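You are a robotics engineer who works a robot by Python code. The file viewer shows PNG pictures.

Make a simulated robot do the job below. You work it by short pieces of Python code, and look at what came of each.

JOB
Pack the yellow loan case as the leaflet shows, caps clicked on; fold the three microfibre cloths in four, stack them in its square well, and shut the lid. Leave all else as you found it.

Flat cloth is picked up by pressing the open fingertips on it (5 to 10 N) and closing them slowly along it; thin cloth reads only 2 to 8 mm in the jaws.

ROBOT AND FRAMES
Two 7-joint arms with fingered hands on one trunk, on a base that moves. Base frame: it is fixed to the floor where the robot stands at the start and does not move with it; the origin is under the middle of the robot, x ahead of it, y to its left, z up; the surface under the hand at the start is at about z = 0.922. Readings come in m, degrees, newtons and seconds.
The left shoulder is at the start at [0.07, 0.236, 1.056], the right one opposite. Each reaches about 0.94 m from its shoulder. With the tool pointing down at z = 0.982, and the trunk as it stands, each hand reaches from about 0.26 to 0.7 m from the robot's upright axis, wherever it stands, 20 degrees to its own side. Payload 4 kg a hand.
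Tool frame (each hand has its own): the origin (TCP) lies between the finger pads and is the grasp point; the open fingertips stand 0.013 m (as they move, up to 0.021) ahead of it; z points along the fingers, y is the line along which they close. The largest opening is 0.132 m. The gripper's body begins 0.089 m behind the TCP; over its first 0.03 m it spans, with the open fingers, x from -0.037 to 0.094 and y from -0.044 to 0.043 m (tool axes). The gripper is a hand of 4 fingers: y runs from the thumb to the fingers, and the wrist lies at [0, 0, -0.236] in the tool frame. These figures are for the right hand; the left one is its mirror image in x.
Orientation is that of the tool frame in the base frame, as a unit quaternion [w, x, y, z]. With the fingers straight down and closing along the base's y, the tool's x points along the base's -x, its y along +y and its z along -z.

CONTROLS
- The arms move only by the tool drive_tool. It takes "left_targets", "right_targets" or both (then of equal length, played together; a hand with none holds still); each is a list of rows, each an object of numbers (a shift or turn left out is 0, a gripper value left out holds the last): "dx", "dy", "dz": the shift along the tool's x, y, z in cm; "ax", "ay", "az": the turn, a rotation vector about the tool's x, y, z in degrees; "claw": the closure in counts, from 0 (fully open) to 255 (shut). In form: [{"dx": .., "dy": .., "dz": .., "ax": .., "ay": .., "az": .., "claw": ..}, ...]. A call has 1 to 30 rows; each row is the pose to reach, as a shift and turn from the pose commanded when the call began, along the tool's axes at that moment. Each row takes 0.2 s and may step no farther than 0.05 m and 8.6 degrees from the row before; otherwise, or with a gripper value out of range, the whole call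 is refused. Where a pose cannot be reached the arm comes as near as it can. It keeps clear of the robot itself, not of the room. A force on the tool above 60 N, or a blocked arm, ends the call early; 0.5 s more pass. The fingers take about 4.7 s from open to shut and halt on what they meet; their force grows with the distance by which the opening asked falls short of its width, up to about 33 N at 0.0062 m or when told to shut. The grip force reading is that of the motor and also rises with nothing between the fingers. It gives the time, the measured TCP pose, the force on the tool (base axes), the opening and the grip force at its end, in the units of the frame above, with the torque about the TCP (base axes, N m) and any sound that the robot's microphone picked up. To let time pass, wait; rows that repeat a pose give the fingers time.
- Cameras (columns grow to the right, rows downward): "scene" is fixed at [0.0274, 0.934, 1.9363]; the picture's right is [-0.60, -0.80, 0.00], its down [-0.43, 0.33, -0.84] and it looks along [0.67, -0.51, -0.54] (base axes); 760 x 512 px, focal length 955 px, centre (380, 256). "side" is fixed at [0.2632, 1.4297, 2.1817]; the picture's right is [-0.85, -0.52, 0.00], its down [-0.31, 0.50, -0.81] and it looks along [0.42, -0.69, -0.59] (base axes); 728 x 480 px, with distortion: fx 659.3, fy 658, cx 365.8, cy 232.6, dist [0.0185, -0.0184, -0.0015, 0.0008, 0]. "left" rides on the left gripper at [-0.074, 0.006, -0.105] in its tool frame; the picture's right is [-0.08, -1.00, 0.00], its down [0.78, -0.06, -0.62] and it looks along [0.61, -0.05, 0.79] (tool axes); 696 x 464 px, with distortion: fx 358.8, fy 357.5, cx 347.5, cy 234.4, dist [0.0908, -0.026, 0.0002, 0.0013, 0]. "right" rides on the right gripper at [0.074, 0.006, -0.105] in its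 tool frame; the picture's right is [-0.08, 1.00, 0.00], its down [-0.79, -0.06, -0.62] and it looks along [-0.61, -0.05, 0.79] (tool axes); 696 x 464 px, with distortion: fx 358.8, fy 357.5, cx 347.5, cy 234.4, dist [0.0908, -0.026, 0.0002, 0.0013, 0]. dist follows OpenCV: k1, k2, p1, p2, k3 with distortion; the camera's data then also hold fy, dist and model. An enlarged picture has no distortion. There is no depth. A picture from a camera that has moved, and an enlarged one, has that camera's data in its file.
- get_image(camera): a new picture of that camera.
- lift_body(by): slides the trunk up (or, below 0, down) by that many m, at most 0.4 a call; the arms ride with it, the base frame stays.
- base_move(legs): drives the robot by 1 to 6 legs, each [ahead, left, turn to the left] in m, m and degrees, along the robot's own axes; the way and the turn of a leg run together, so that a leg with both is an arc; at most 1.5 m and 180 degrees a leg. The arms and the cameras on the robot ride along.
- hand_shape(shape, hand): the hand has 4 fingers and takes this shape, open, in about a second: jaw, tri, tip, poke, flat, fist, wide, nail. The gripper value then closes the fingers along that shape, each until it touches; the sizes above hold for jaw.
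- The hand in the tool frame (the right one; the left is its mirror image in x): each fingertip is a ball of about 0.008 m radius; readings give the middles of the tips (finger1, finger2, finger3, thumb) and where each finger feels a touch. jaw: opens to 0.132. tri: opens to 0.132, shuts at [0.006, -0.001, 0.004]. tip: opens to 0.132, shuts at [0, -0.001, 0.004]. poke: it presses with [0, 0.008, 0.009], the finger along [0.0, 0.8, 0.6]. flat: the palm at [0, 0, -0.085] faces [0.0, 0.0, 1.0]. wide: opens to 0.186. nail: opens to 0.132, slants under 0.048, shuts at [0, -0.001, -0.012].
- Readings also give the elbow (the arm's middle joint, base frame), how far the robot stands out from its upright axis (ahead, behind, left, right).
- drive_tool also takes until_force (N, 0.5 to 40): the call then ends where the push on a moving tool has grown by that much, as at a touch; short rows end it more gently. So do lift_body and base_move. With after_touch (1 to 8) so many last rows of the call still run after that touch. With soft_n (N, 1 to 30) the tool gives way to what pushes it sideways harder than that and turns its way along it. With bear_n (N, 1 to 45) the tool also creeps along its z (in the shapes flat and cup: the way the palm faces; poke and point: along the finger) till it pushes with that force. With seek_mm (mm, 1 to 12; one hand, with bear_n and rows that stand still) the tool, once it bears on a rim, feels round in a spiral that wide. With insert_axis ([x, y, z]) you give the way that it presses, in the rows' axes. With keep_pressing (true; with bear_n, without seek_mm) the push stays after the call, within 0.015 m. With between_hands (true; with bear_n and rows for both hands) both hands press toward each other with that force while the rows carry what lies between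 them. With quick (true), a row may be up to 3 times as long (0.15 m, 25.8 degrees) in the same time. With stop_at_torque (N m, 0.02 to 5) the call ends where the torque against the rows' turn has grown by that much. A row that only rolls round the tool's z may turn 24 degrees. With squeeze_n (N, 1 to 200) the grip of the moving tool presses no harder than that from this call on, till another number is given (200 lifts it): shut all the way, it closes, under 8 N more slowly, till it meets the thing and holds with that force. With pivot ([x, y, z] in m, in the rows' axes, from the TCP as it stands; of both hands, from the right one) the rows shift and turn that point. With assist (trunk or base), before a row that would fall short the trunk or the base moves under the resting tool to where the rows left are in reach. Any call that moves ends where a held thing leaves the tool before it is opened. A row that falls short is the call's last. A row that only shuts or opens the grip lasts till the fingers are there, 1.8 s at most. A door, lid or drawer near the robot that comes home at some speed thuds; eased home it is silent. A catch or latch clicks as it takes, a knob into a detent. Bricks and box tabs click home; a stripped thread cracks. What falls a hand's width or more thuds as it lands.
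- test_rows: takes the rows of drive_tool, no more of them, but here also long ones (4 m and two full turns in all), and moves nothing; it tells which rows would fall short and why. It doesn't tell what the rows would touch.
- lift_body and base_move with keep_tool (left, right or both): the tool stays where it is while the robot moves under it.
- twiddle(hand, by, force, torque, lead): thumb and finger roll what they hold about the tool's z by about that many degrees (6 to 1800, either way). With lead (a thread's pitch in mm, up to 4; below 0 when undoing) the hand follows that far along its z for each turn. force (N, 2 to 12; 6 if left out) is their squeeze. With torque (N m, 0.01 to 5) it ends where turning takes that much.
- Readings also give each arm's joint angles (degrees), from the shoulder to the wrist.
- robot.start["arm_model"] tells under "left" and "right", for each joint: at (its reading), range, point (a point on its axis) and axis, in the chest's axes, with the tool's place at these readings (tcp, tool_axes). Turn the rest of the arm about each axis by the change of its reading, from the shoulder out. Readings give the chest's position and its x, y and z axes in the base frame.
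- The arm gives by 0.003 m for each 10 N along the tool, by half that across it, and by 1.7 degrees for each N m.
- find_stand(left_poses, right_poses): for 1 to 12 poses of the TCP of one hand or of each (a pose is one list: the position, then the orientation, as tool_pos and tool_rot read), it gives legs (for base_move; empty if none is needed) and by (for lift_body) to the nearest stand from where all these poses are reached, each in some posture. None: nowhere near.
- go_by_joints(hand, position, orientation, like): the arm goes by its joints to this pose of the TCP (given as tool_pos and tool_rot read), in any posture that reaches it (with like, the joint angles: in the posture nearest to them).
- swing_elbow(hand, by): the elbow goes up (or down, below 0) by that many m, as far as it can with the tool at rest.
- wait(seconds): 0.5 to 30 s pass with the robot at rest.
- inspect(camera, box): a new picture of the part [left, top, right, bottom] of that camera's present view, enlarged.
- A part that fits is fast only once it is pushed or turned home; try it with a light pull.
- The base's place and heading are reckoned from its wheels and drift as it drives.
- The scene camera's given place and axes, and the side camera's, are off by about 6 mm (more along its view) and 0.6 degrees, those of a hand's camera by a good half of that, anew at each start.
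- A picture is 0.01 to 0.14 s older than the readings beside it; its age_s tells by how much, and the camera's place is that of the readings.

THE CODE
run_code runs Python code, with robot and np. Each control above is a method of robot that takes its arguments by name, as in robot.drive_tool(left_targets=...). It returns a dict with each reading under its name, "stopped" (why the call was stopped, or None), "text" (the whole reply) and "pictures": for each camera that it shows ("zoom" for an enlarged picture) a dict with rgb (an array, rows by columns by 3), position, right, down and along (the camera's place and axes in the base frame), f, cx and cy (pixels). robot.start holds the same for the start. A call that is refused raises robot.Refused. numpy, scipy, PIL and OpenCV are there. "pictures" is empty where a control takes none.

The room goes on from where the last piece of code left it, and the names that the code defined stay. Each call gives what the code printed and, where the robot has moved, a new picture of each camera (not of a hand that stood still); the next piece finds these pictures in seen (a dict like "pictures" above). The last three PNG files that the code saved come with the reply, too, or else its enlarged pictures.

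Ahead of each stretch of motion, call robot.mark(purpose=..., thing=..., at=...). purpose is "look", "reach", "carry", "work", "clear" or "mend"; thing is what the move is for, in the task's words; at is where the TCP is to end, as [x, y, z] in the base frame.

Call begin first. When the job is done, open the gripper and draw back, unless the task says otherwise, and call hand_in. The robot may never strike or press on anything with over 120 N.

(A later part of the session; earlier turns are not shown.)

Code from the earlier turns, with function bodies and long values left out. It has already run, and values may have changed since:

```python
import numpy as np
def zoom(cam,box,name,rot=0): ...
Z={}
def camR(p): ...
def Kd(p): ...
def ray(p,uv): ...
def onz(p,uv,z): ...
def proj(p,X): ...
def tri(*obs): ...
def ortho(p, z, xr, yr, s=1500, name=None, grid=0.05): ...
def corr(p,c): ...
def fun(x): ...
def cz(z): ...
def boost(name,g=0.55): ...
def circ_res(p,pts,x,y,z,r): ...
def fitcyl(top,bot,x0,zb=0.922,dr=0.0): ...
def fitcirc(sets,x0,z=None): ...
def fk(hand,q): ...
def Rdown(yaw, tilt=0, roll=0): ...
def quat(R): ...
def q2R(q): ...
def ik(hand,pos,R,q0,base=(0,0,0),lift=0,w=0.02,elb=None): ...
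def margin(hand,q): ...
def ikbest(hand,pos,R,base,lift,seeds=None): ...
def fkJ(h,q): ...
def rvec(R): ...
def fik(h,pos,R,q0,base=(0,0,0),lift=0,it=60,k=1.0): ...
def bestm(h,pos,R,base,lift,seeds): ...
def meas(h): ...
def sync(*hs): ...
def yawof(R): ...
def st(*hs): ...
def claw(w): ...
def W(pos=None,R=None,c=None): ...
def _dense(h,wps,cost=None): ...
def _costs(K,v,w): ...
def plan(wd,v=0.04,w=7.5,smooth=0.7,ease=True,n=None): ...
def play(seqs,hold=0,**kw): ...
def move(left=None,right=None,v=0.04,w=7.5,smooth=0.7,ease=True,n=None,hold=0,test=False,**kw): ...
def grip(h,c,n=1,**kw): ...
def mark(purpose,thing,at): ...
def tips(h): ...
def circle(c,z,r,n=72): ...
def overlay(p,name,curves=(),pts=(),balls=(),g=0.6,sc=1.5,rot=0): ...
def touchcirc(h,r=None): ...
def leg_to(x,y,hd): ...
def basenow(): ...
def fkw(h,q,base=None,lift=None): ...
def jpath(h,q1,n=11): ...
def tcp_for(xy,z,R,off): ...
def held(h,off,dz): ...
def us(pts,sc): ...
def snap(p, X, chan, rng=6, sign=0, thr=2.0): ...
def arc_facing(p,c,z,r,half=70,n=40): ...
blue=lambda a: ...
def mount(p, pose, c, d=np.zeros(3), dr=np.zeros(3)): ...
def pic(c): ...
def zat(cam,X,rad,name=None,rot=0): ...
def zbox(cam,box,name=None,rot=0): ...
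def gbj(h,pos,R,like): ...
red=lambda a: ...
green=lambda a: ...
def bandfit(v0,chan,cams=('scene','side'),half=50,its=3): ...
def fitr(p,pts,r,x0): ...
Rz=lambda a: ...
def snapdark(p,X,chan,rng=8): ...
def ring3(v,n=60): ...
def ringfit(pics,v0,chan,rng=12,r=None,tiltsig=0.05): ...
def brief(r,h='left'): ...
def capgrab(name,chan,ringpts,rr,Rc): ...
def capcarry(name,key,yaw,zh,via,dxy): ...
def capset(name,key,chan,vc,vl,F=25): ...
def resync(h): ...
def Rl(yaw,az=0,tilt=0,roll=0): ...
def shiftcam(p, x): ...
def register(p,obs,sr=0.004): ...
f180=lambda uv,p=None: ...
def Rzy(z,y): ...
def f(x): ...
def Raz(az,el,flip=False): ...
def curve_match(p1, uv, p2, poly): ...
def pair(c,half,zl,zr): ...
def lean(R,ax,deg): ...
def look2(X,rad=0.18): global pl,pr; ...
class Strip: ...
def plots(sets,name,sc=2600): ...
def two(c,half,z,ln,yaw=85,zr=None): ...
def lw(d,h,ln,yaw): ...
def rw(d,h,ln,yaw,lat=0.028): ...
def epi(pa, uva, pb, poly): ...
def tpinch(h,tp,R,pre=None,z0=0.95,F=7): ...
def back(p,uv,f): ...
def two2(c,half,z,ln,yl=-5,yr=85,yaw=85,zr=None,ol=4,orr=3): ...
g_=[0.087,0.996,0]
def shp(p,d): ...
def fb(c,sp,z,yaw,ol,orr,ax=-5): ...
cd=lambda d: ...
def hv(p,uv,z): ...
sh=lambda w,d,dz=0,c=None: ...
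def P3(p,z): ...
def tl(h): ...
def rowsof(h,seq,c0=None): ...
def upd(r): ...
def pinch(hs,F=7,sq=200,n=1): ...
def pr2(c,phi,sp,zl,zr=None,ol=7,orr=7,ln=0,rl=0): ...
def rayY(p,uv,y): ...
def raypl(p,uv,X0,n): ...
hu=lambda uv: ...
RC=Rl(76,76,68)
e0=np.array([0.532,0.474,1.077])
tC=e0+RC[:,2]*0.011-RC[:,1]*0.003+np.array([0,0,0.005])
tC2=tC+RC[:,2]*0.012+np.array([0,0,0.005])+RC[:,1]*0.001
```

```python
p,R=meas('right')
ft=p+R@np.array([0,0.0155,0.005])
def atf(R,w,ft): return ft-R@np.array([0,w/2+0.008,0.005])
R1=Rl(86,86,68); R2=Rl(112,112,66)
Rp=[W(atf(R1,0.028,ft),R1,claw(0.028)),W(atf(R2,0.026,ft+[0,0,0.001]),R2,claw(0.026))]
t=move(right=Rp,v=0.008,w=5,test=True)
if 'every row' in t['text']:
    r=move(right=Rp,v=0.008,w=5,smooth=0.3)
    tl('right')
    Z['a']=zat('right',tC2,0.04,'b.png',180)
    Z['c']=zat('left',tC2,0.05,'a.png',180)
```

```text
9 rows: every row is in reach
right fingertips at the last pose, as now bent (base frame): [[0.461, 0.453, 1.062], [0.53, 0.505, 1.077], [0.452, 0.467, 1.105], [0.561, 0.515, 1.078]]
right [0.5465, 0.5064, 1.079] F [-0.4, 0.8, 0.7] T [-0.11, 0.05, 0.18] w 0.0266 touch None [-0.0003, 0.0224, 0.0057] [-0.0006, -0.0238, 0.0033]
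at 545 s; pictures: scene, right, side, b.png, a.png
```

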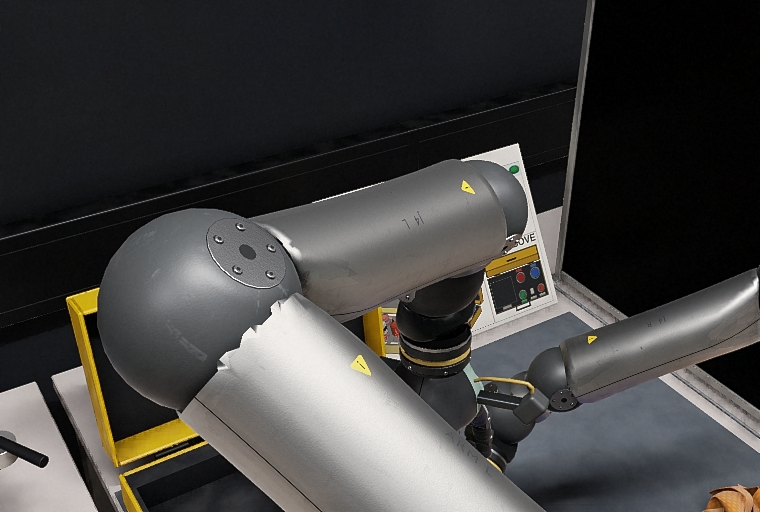

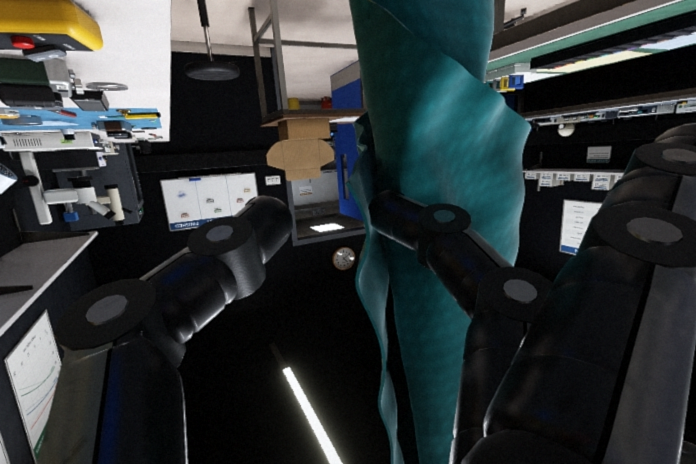

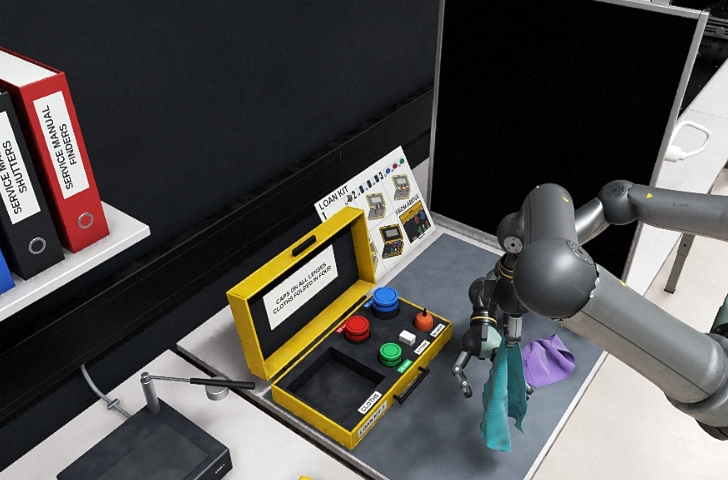

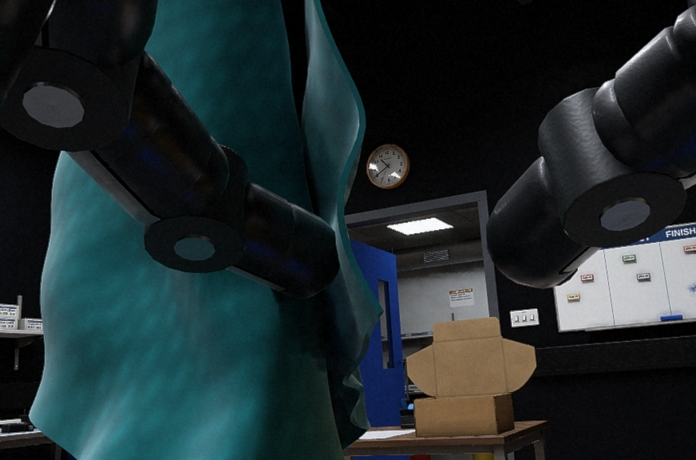

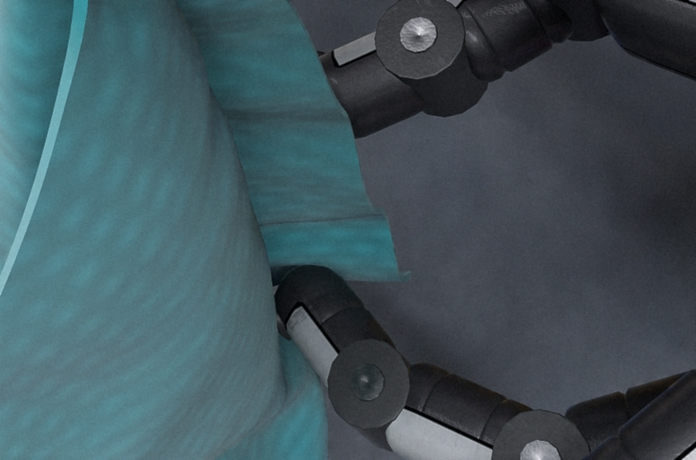

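```python
r=grip('right',255); tl('right'); print(r['stopped'])
Z['a']=zat('right',meas('right')[0],0.04,'b.png',180)
Z['c']=zat('left',meas('right')[0],0.05,'a.png',180)
```

```text
right [0.5464, 0.5062, 1.0791] F [-0.1, 1.0, 0.4] T [-0.09, 0.09, 0.23] w 0.0 touch None [0.0004, 0.007, 0.007] [0.0001, -0.0092, 0.0049]
None
at 547 s; pictures: scene, right, side, b.png, a.png
```

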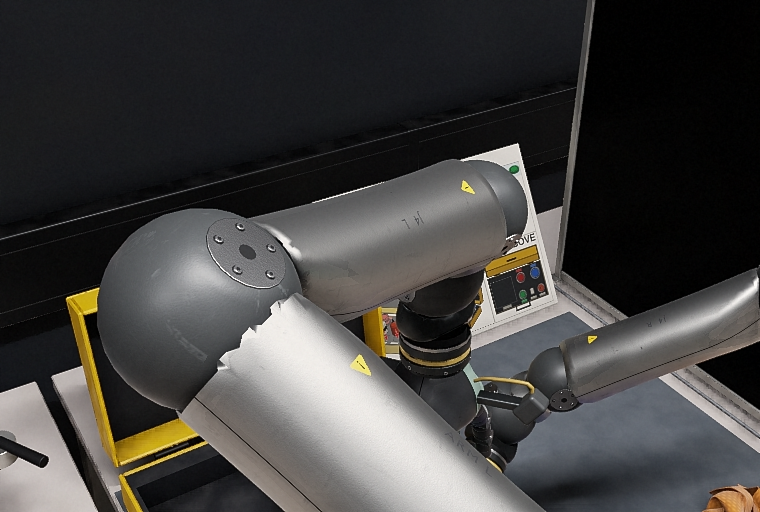

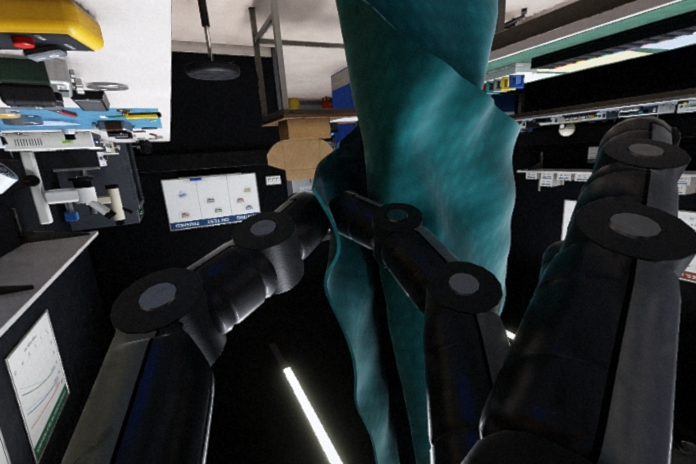

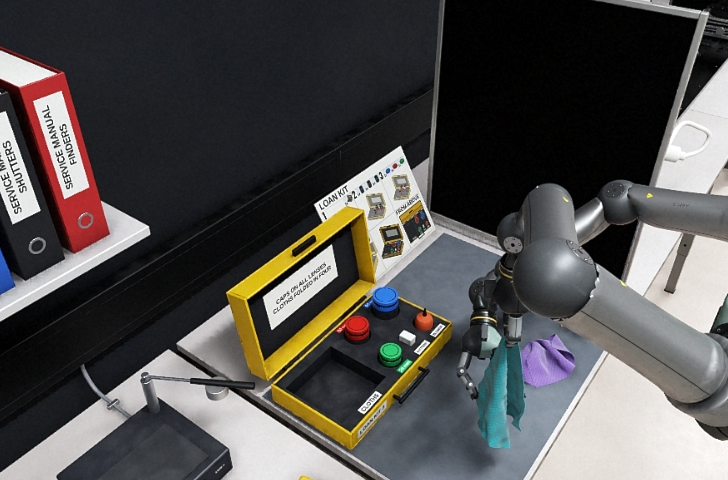

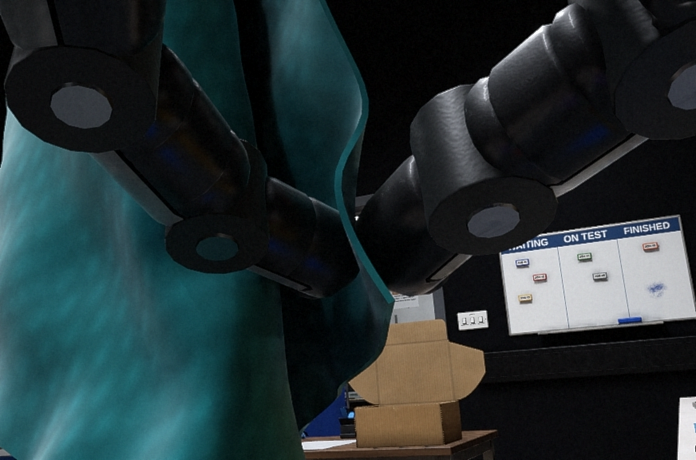

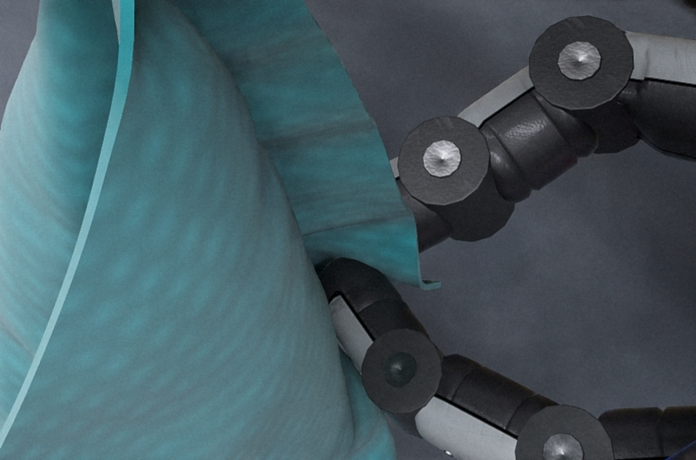

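```python
e=two((0.42,0.478),0.102,1.19,14)
Lp=[W([0.49,0.54,1.27],lean(Rl(168,-95,1),g_,6)),W([0.465,0.565,1.235],lean(Rl(126,-95,2),g_,10)),e[0]]
Rp=[W([0.535,0.45,1.105],Rl(103,103,50)),W([0.48,0.40,1.15],Rl(94,110,27)),e[1]]
t=move(left=Lp,right=Rp,v=0.025,test=True)
if 'every row' in t['text']:
    mark('work','teal microfibre cloth',e[1][0])
    r=move(left=Lp,right=Rp,v=0.022)
    tl('left');tl('right')
    look2(np.array([0.42,0.48,1.1]),0.2)
```

```text
19 rows: every row is in reach
left fingertips at the last pose, as now bent (base frame): [[0.354, 0.61, 1.205], [0.419, 0.581, 1.187], [0.351, 0.564, 1.207], [0.435, 0.58, 1.184]]
right fingertips at the last pose, as now bent (base frame): [[0.323, 0.361, 1.21], [0.402, 0.377, 1.184], [0.33, 0.406, 1.21], [0.418, 0.376, 1.183]]
left [0.4282, 0.5811, 1.1909] F [0.6, -0.3, 1.2] T [0.06, 0.05, -0.02] w 0.0 touch None [-0.0009, 0.0087, 0.0059] [-0.0001, -0.007, 0.0042]
right [0.4106, 0.3768, 1.1901] F [0.4, 0.6, -0.4] T [-0.08, 0.09, 0.07] w 0.0 touch None [0.0004, 0.007, 0.007] [0.0001, -0.0092, 0.0049]
at 554 s; pictures: scene, right, left, side, s2.png, l.png, r.png
```

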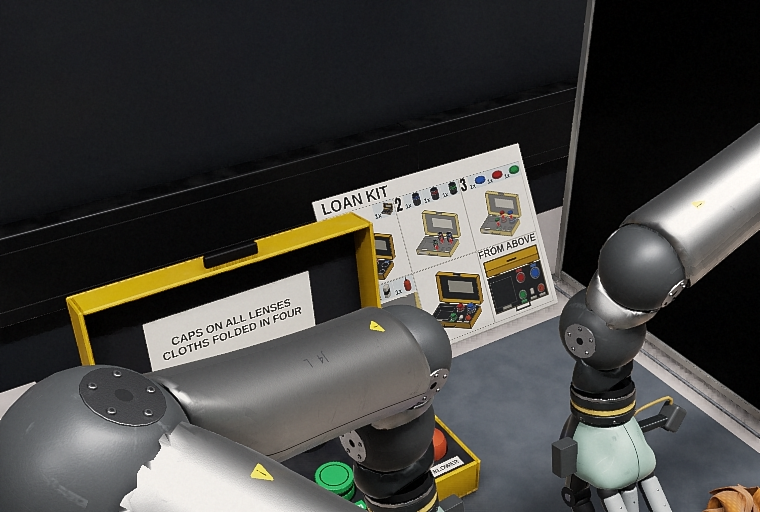

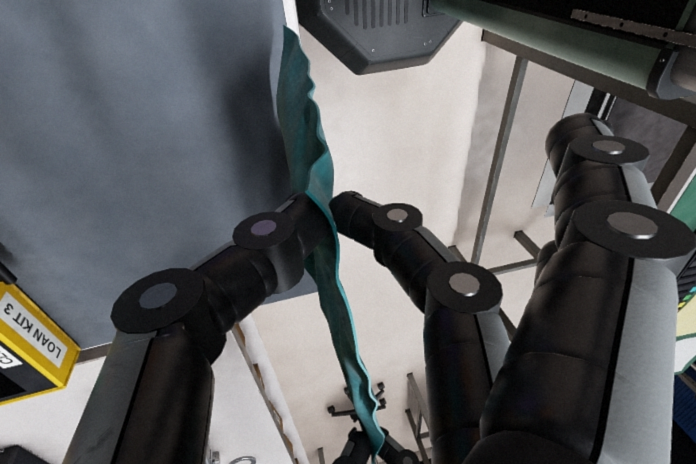

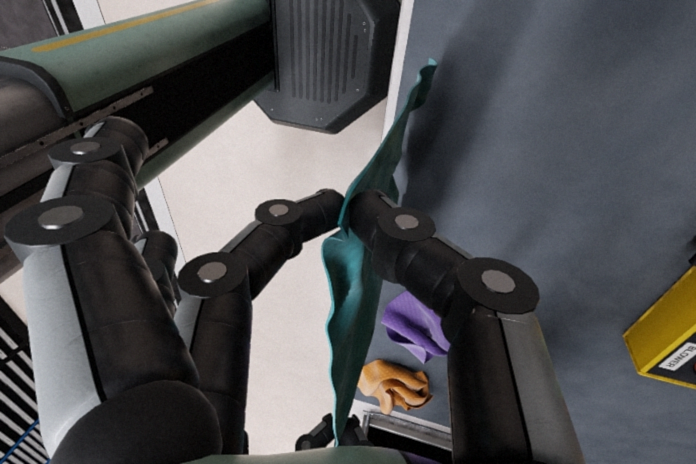

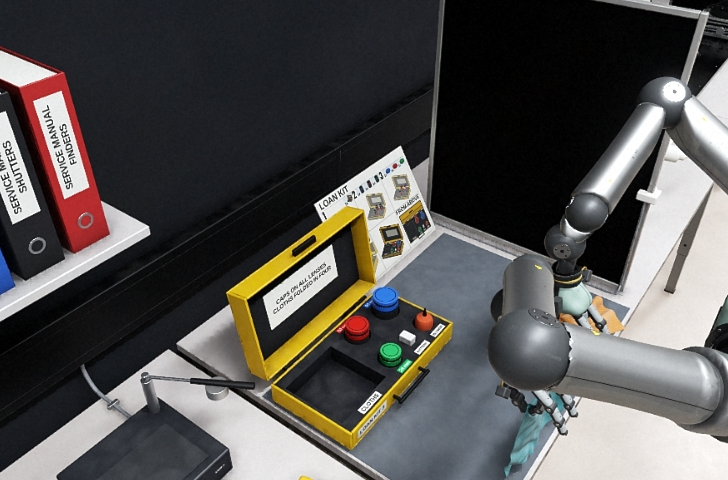

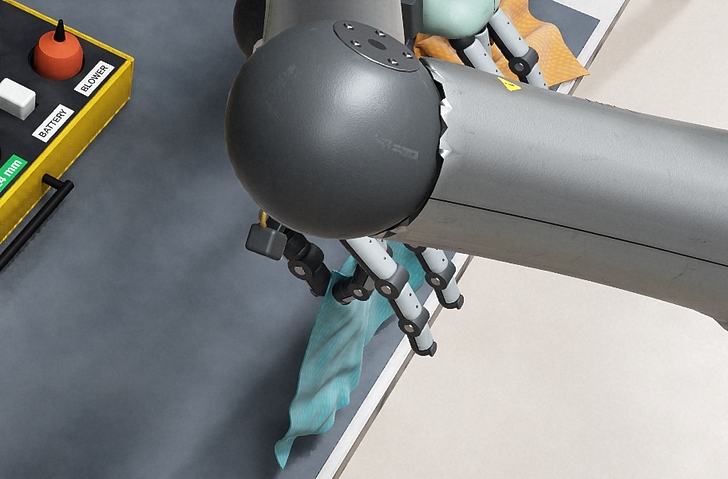

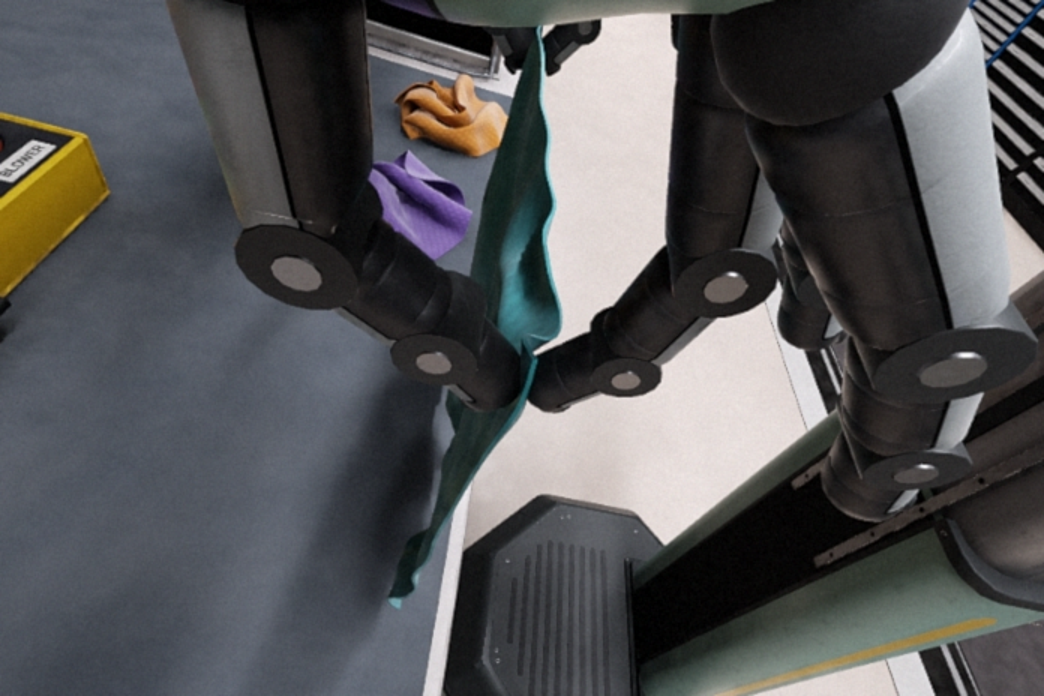

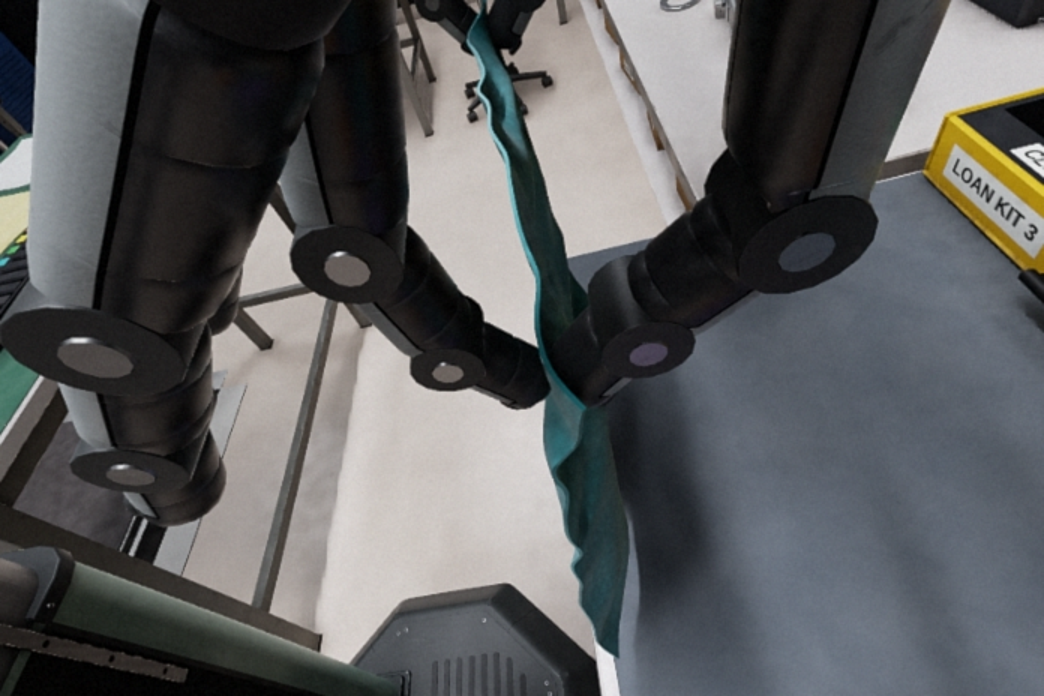

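```python
hf=0.105
def comb(hf,y0=0.474,xe=0.658):
    yy=lambda x:y0-(x-0.362)*0.0775
    return [two((0.37,y0+0.003),hf,1.16,18),two((0.362,y0),hf,1.10,16),two((0.452,yy(0.452)),hf,1.035,6),two((0.568,yy(0.568)),hf,0.985,0),two((xe,yy(xe)),hf,0.962,0)]
path=comb(hf)
t=move(left=[p[0] for p in path],right=[p[1] for p in path],v=0.018,test=True)
if 'every row' in t['text']:
    r=move(left=[p[0] for p in path],right=[p[1] for p in path],v=0.018)
    tl('left');tl('right')
    look2(np.array([0.55,0.46,0.94]),0.2)
    z=zat('side',np.array([0.50,0.49,0.925]),0.2)
    ortho(z,0.925,(0.38,0.72),(0.28,0.64),2400,'o.png',0.02)
```

```text
27 rows: every row is in reach
left fingertips at the last pose, as now bent (base frame): [[0.591, 0.586, 0.958], [0.658, 0.558, 0.957], [0.587, 0.541, 0.96], [0.674, 0.556, 0.959]]
right fingertips at the last pose, as now bent (base frame): [[0.57, 0.33, 0.956], [0.642, 0.347, 0.955], [0.566, 0.377, 0.962], [0.658, 0.346, 0.957]]
left [0.6669, 0.5568, 0.9627] F [0.0, -0.5, 0.9] T [0.08, 0.02, 0.0] w 0.0 touch None [-0.0009, 0.0087, 0.0059] [-0.0001, -0.007, 0.0042]
right [0.6481, 0.3464, 0.9619] F [-0.3, 0.4, -0.2] T [-0.06, -0.02, 0.03] w 0.0 touch None [0.0004, 0.007, 0.007] [0.0, -0.0094, 0.0041]
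at 561 s; pictures: scene, right, left, side, l.png, r.png, o.png
```

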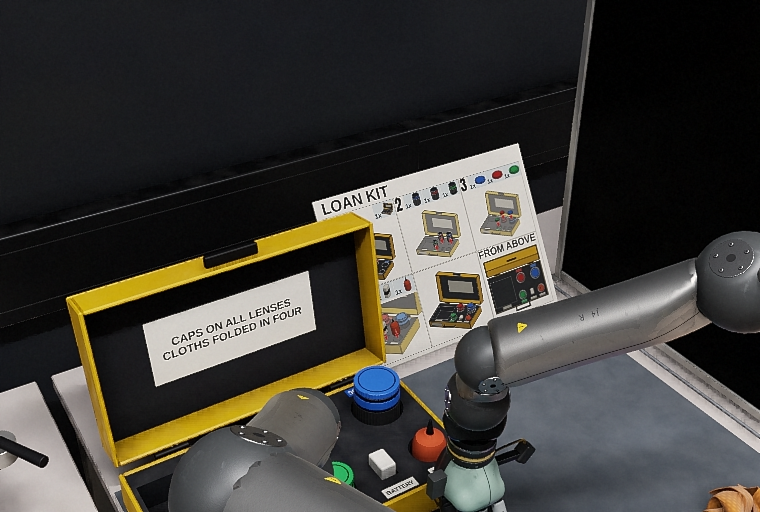

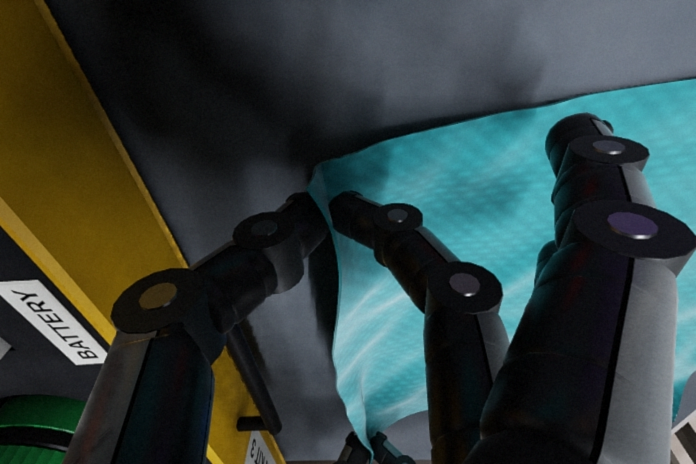

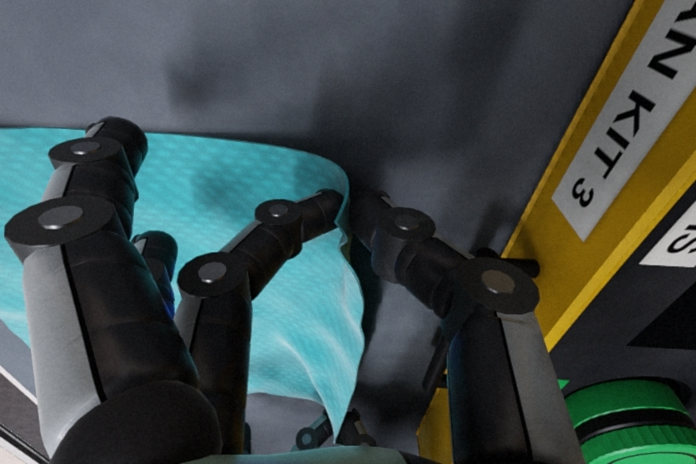

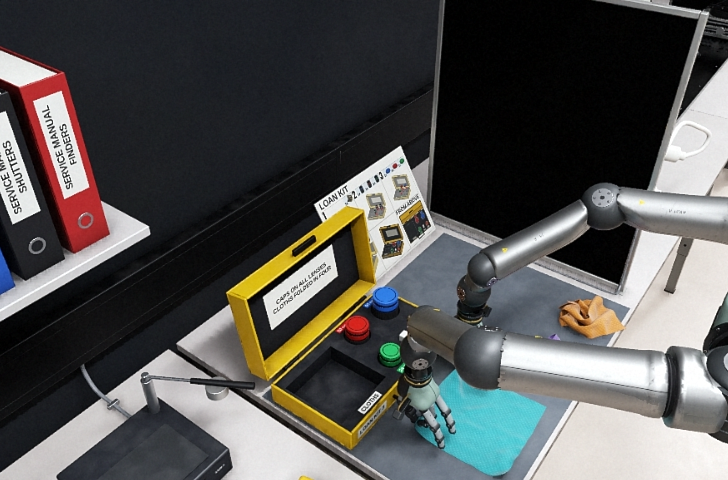

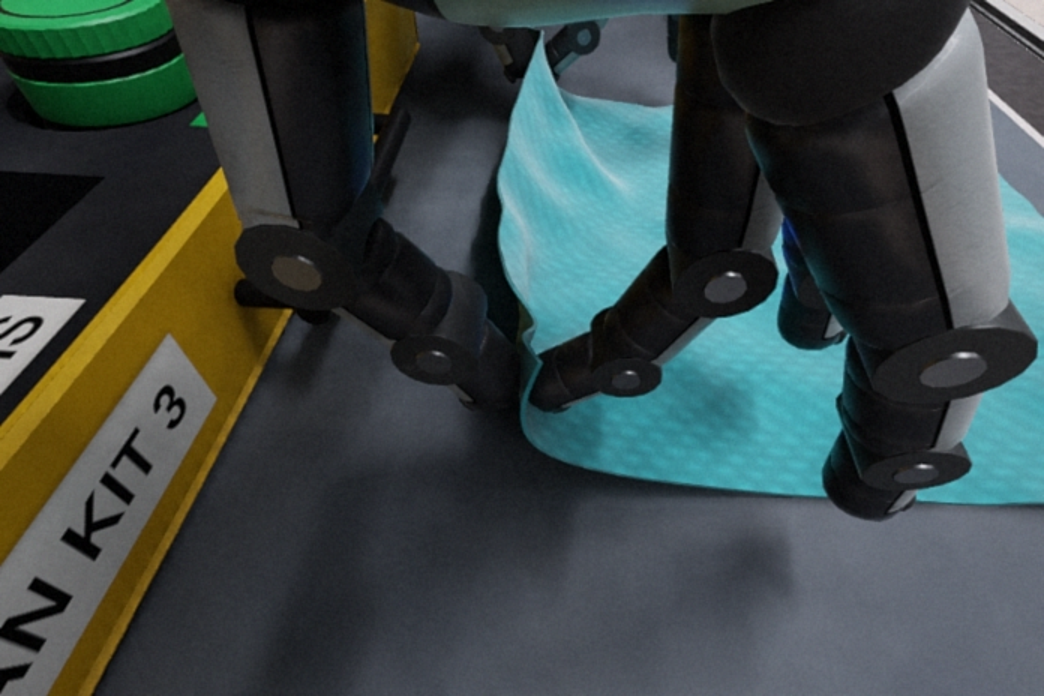

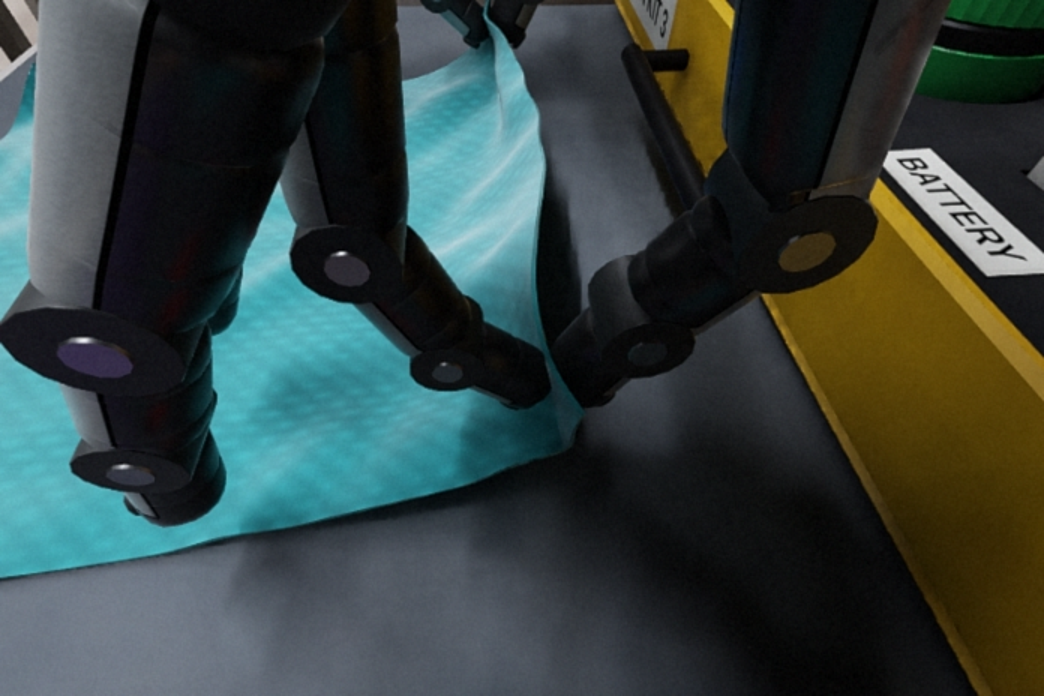

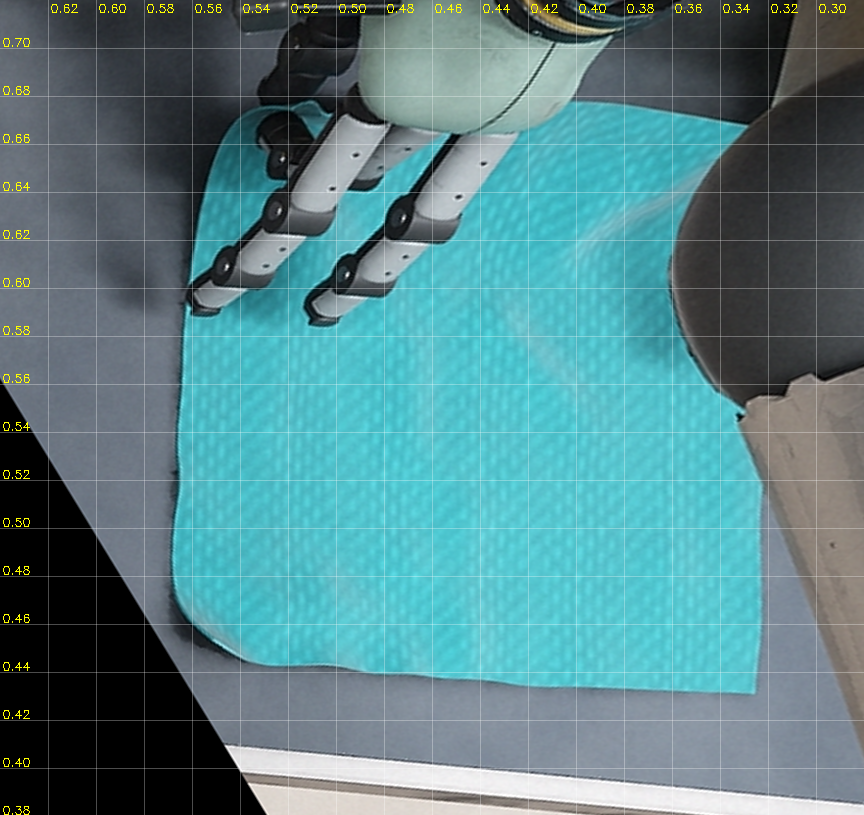

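```python
f_=np.array([np.cos(np.radians(-3.3)),np.sin(np.radians(-3.3))])
c0=np.array([0.658,0.451]); d0=0.220
cd=lambda d: c0-(d0-d)*f_
T2=lambda d,z,ln=0: two(cd(d),hf,z,ln,yaw=86.5)
path=[T2(0.198,0.975),T2(0.15,0.982),T2(0.09,0.976),T2(0.04,0.963),T2(0.008,0.952)]
t=move(left=[p[0] for p in path],right=[p[1] for p in path],v=0.012,test=True)
if 'every row' in t['text']:
    mark('work','teal microfibre cloth',path[-1][1][0])
    r=move(left=[p[0] for p in path],right=[p[1] for p in path],v=0.012)
    tl('left');tl('right')
    pl=pic('left');pr=pic('right')
    ortho(pl,0.925,(0.38,0.60),(0.29,0.61),2400,'a.png',0.02)
    ortho(pr,0.925,(0.38,0.60),(0.29,0.61),2400,'b.png',0.02)
```

```text
21 rows: every row is in reach
left fingertips at the last pose, as now bent (base frame): [[0.376, 0.596, 0.948], [0.444, 0.569, 0.947], [0.373, 0.55, 0.95], [0.46, 0.568, 0.949]]
right fingertips at the last pose, as now bent (base frame): [[0.361, 0.34, 0.946], [0.433, 0.359, 0.945], [0.356, 0.387, 0.951], [0.449, 0.358, 0.948]]
left [0.4521, 0.5683, 0.9531] F [0.1, 0.0, 1.1] T [0.0, 0.02, 0.0] w 0.0 touch None [-0.0009, 0.0087, 0.0059] [-0.0001, -0.007, 0.0042]
right [0.4391, 0.358, 0.9512] F [-0.1, 0.4, -0.1] T [-0.06, 0.02, 0.02] w 0.0 touch None [0.0004, 0.007, 0.007] [0.0, -0.0094, 0.0041]
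at 566 s; pictures: scene, right, left, side, a.png, b.png
```

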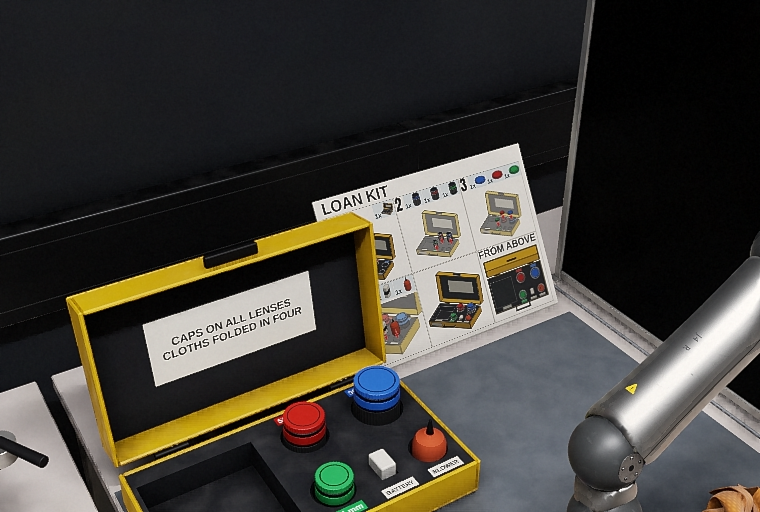

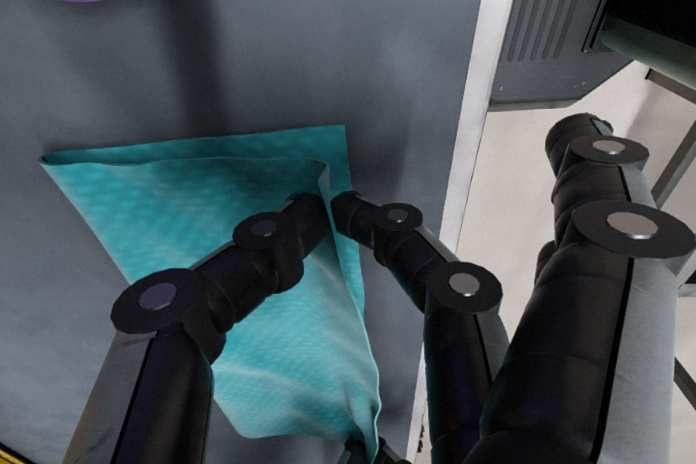

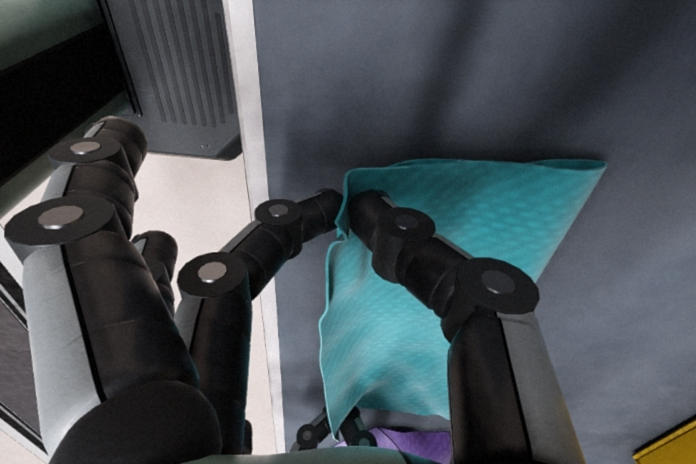

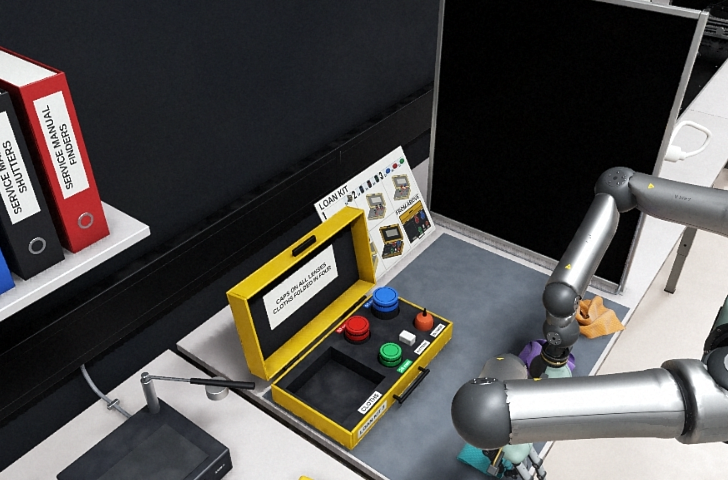

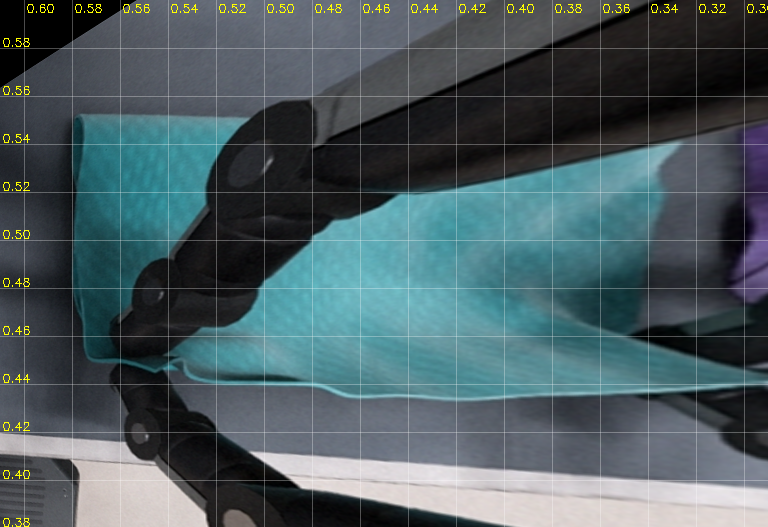

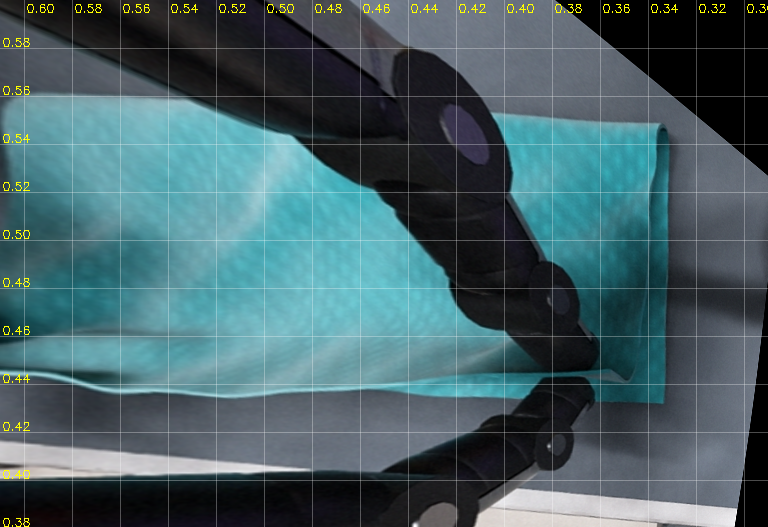

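```python
a,b=path[-1]
a=W(a[0]+[0.000,0.001,0],a[1]); b=W(b[0]+[-0.008,-0.004,0],b[1])
r=move(left=[a],right=[b],v=0.008)
r=move(left=[sh(a,0,0,claw(0.024))],right=[sh(b,0,0,claw(0.024))],n=1)
tL=np.array([0.540,0.457])
RLf=Rl(-4,176,6,-1); RRf=Rl(-4,-4,7,-1)
Lp=[sh(a,-0.02,0.0),sh(a,-0.028,0.012),sh(a,-0.02,0.045),W([0.50,0.545,1.005],Rl(50,-130,7,-1)),W([0.54,0.49,0.995],Rl(15,-165,8,-1)),W(P3(tL+[0.003,0],0.962),RLf,claw(0.026))]
Rp=[sh(b,-0.02,0.0),sh(b,-0.028,0.012),sh(b,-0.025,0.045),W([0.415,0.385,1.005],Rl(50,50,6,-1)),W([0.425,0.43,1.0],Rl(15,15,8,-1),claw(0.04)),W([0.432,0.462,0.995],RRf,claw(0.055))]
t=move(left=Lp,right=Rp,v=0.02,test=True)
if 'every row' in t['text']:
    mark('reach','teal microfibre cloth',P3(tL,0.937))
    r=move(left=Lp,right=Rp,v=0.018,smooth=0.5)
    tl('left');tl('right')
    look2(np.array([0.49,0.46,0.96]),0.16)
    ortho(pl,0.925,(0.40,0.62),(0.30,0.62),2400,'a.png',0.02)
    ortho(pr,0.927,(0.39,0.61),(0.30,0.62),2400,'b.png',0.02)
```

```text
18 rows: every row is in reach
left fingertips at the last pose, as now bent (base frame): [[0.574, 0.559, 0.975], [0.544, 0.478, 0.959], [0.528, 0.561, 0.979], [0.541, 0.436, 0.96]]
right fingertips at the last pose, as now bent (base frame): [[0.414, 0.565, 1.006], [0.434, 0.482, 0.99], [0.46, 0.557, 1.006], [0.431, 0.44, 0.99]]
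left [0.5421, 0.4577, 0.9636] F [-0.1, 0.3, 1.2] T [-0.06, -0.05, 0.02] w 0.0253 touch None [0.0003, 0.02, 0.005] [-0.0004, -0.0227, 0.0025]
right [0.4317, 0.462, 0.9947] F [0.0, 0.0, -0.3] T [-0.01, -0.01, 0.01] w 0.0522 touch None [0.0001, 0.0355, 0.0063] [0.0002, -0.0362, 0.0042]
at 573 s; pictures: scene, right, left, side, r.png, a.png, b.png
```

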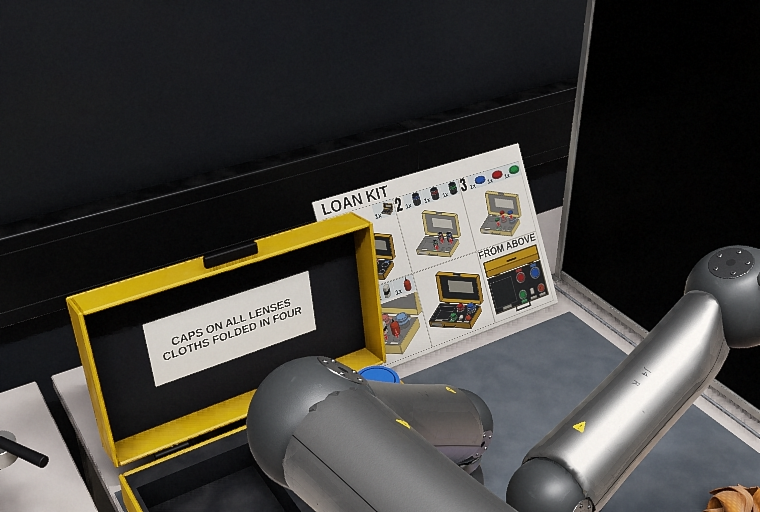

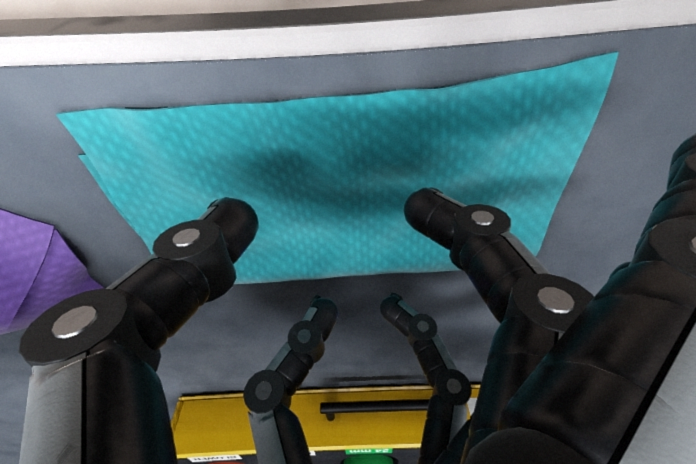

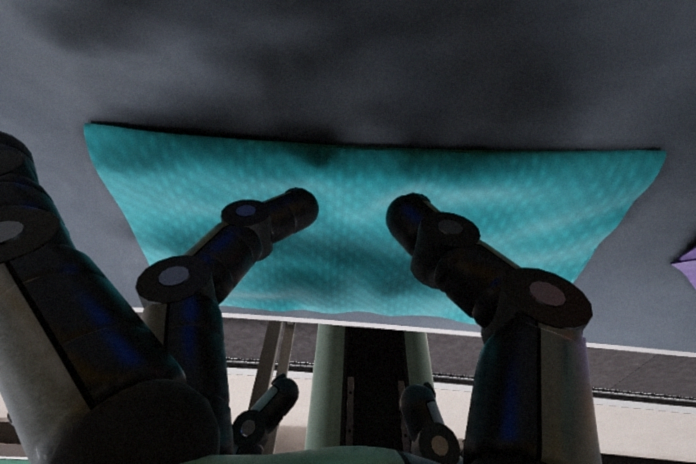

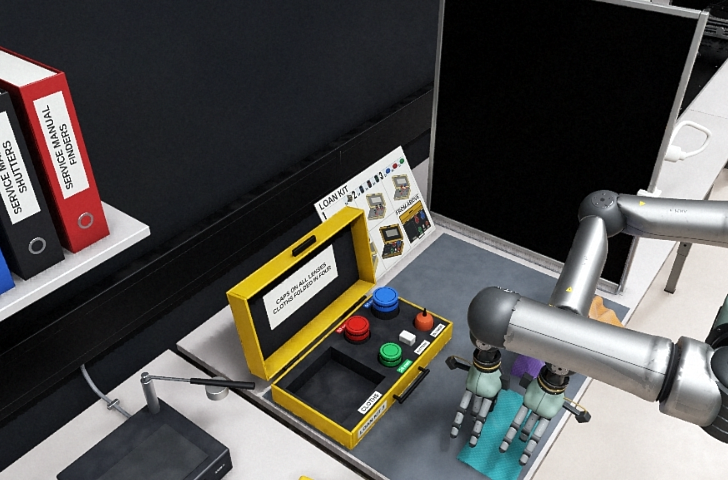

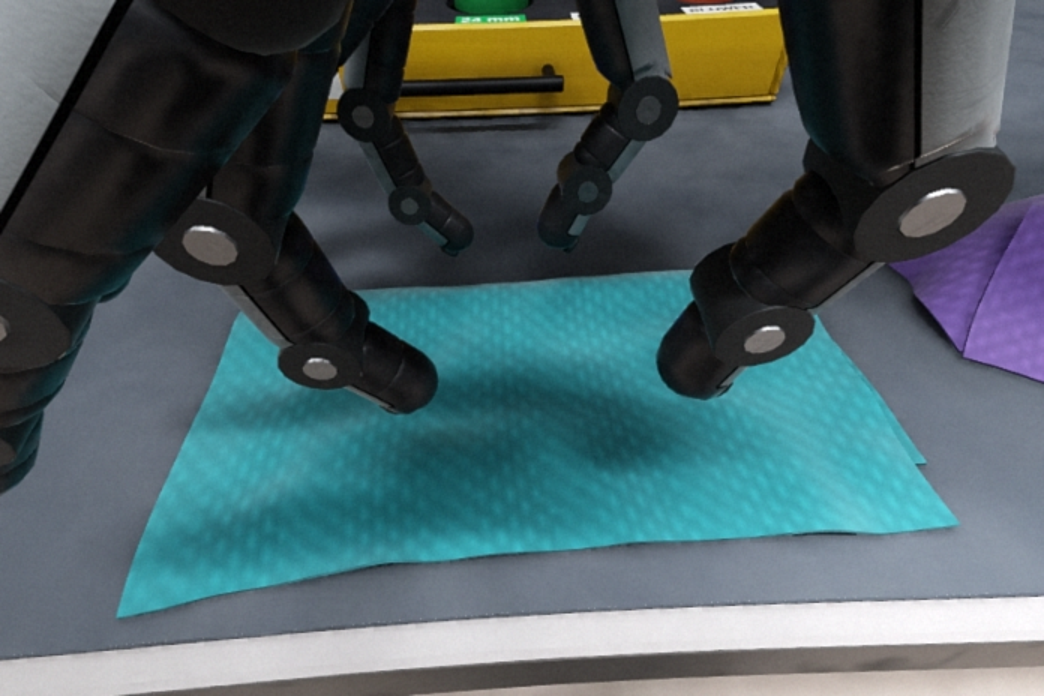

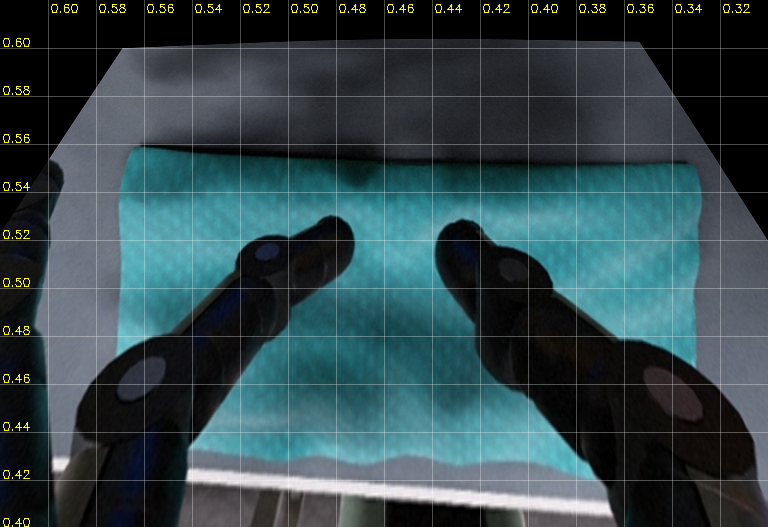

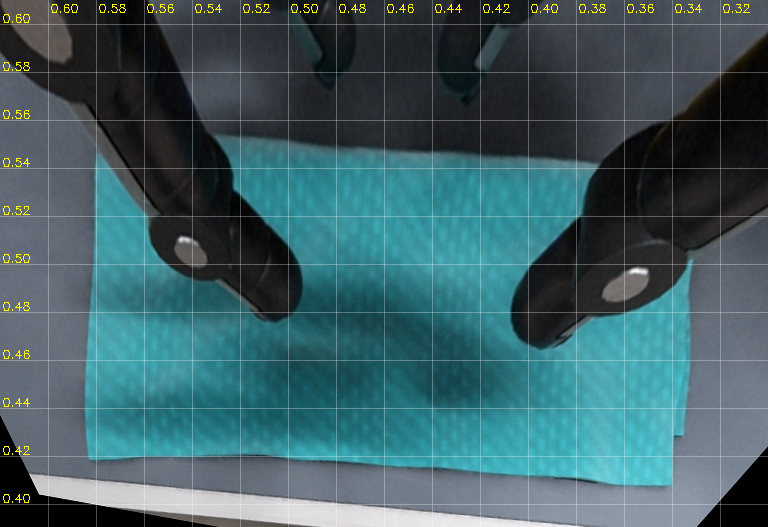

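```python
RL2=Rl(-2,178,6,-1)
tL=np.array([0.5415,0.4495])
r=move(left=[W(P3(tL,0.95),RL2),W(P3(tL,0.9375),RL2)],v=0.009,smooth=0.4)
tl('left')
r=pinch('left',F=7,n=2)
tl('left')
pL,_=meas('left')
mark('work','teal microfibre cloth',pL+[0.035,-0.002,0.032])
r=move(left=[W(pL+[0.002,0,0.014],RL2),W(pL+[0.033,-0.002,0.032],RLf)],v=0.008)
tl('left')
look2(np.array([0.51,0.46,0.94]),0.14)
```

```text
left [0.5412, 0.4501, 0.9387] F [0.2, 0.1, 1.4] T [-0.03, 0.0, 0.01] w 0.0253 touch None [0.0003, 0.02, 0.005] [-0.0004, -0.0227, 0.0025]
left [0.5407, 0.449, 0.9342] F [-0.2, -1.1, 5.6] T [-0.07, 0.02, -0.01] w 0.0055 touch None [-0.0003, -0.0007, 0.0036] [-0.0001, -0.0169, 0.0017]
left [0.5735, 0.4479, 0.9678] F [0.0, 0.0, 1.3] T [0.0, -0.04, 0.0] w 0.0055 touch None [-0.0003, -0.0007, 0.0036] [-0.0001, -0.0169, 0.0017]
at 579 s; pictures: scene, left, side, s2.png, l.png, r.png
```

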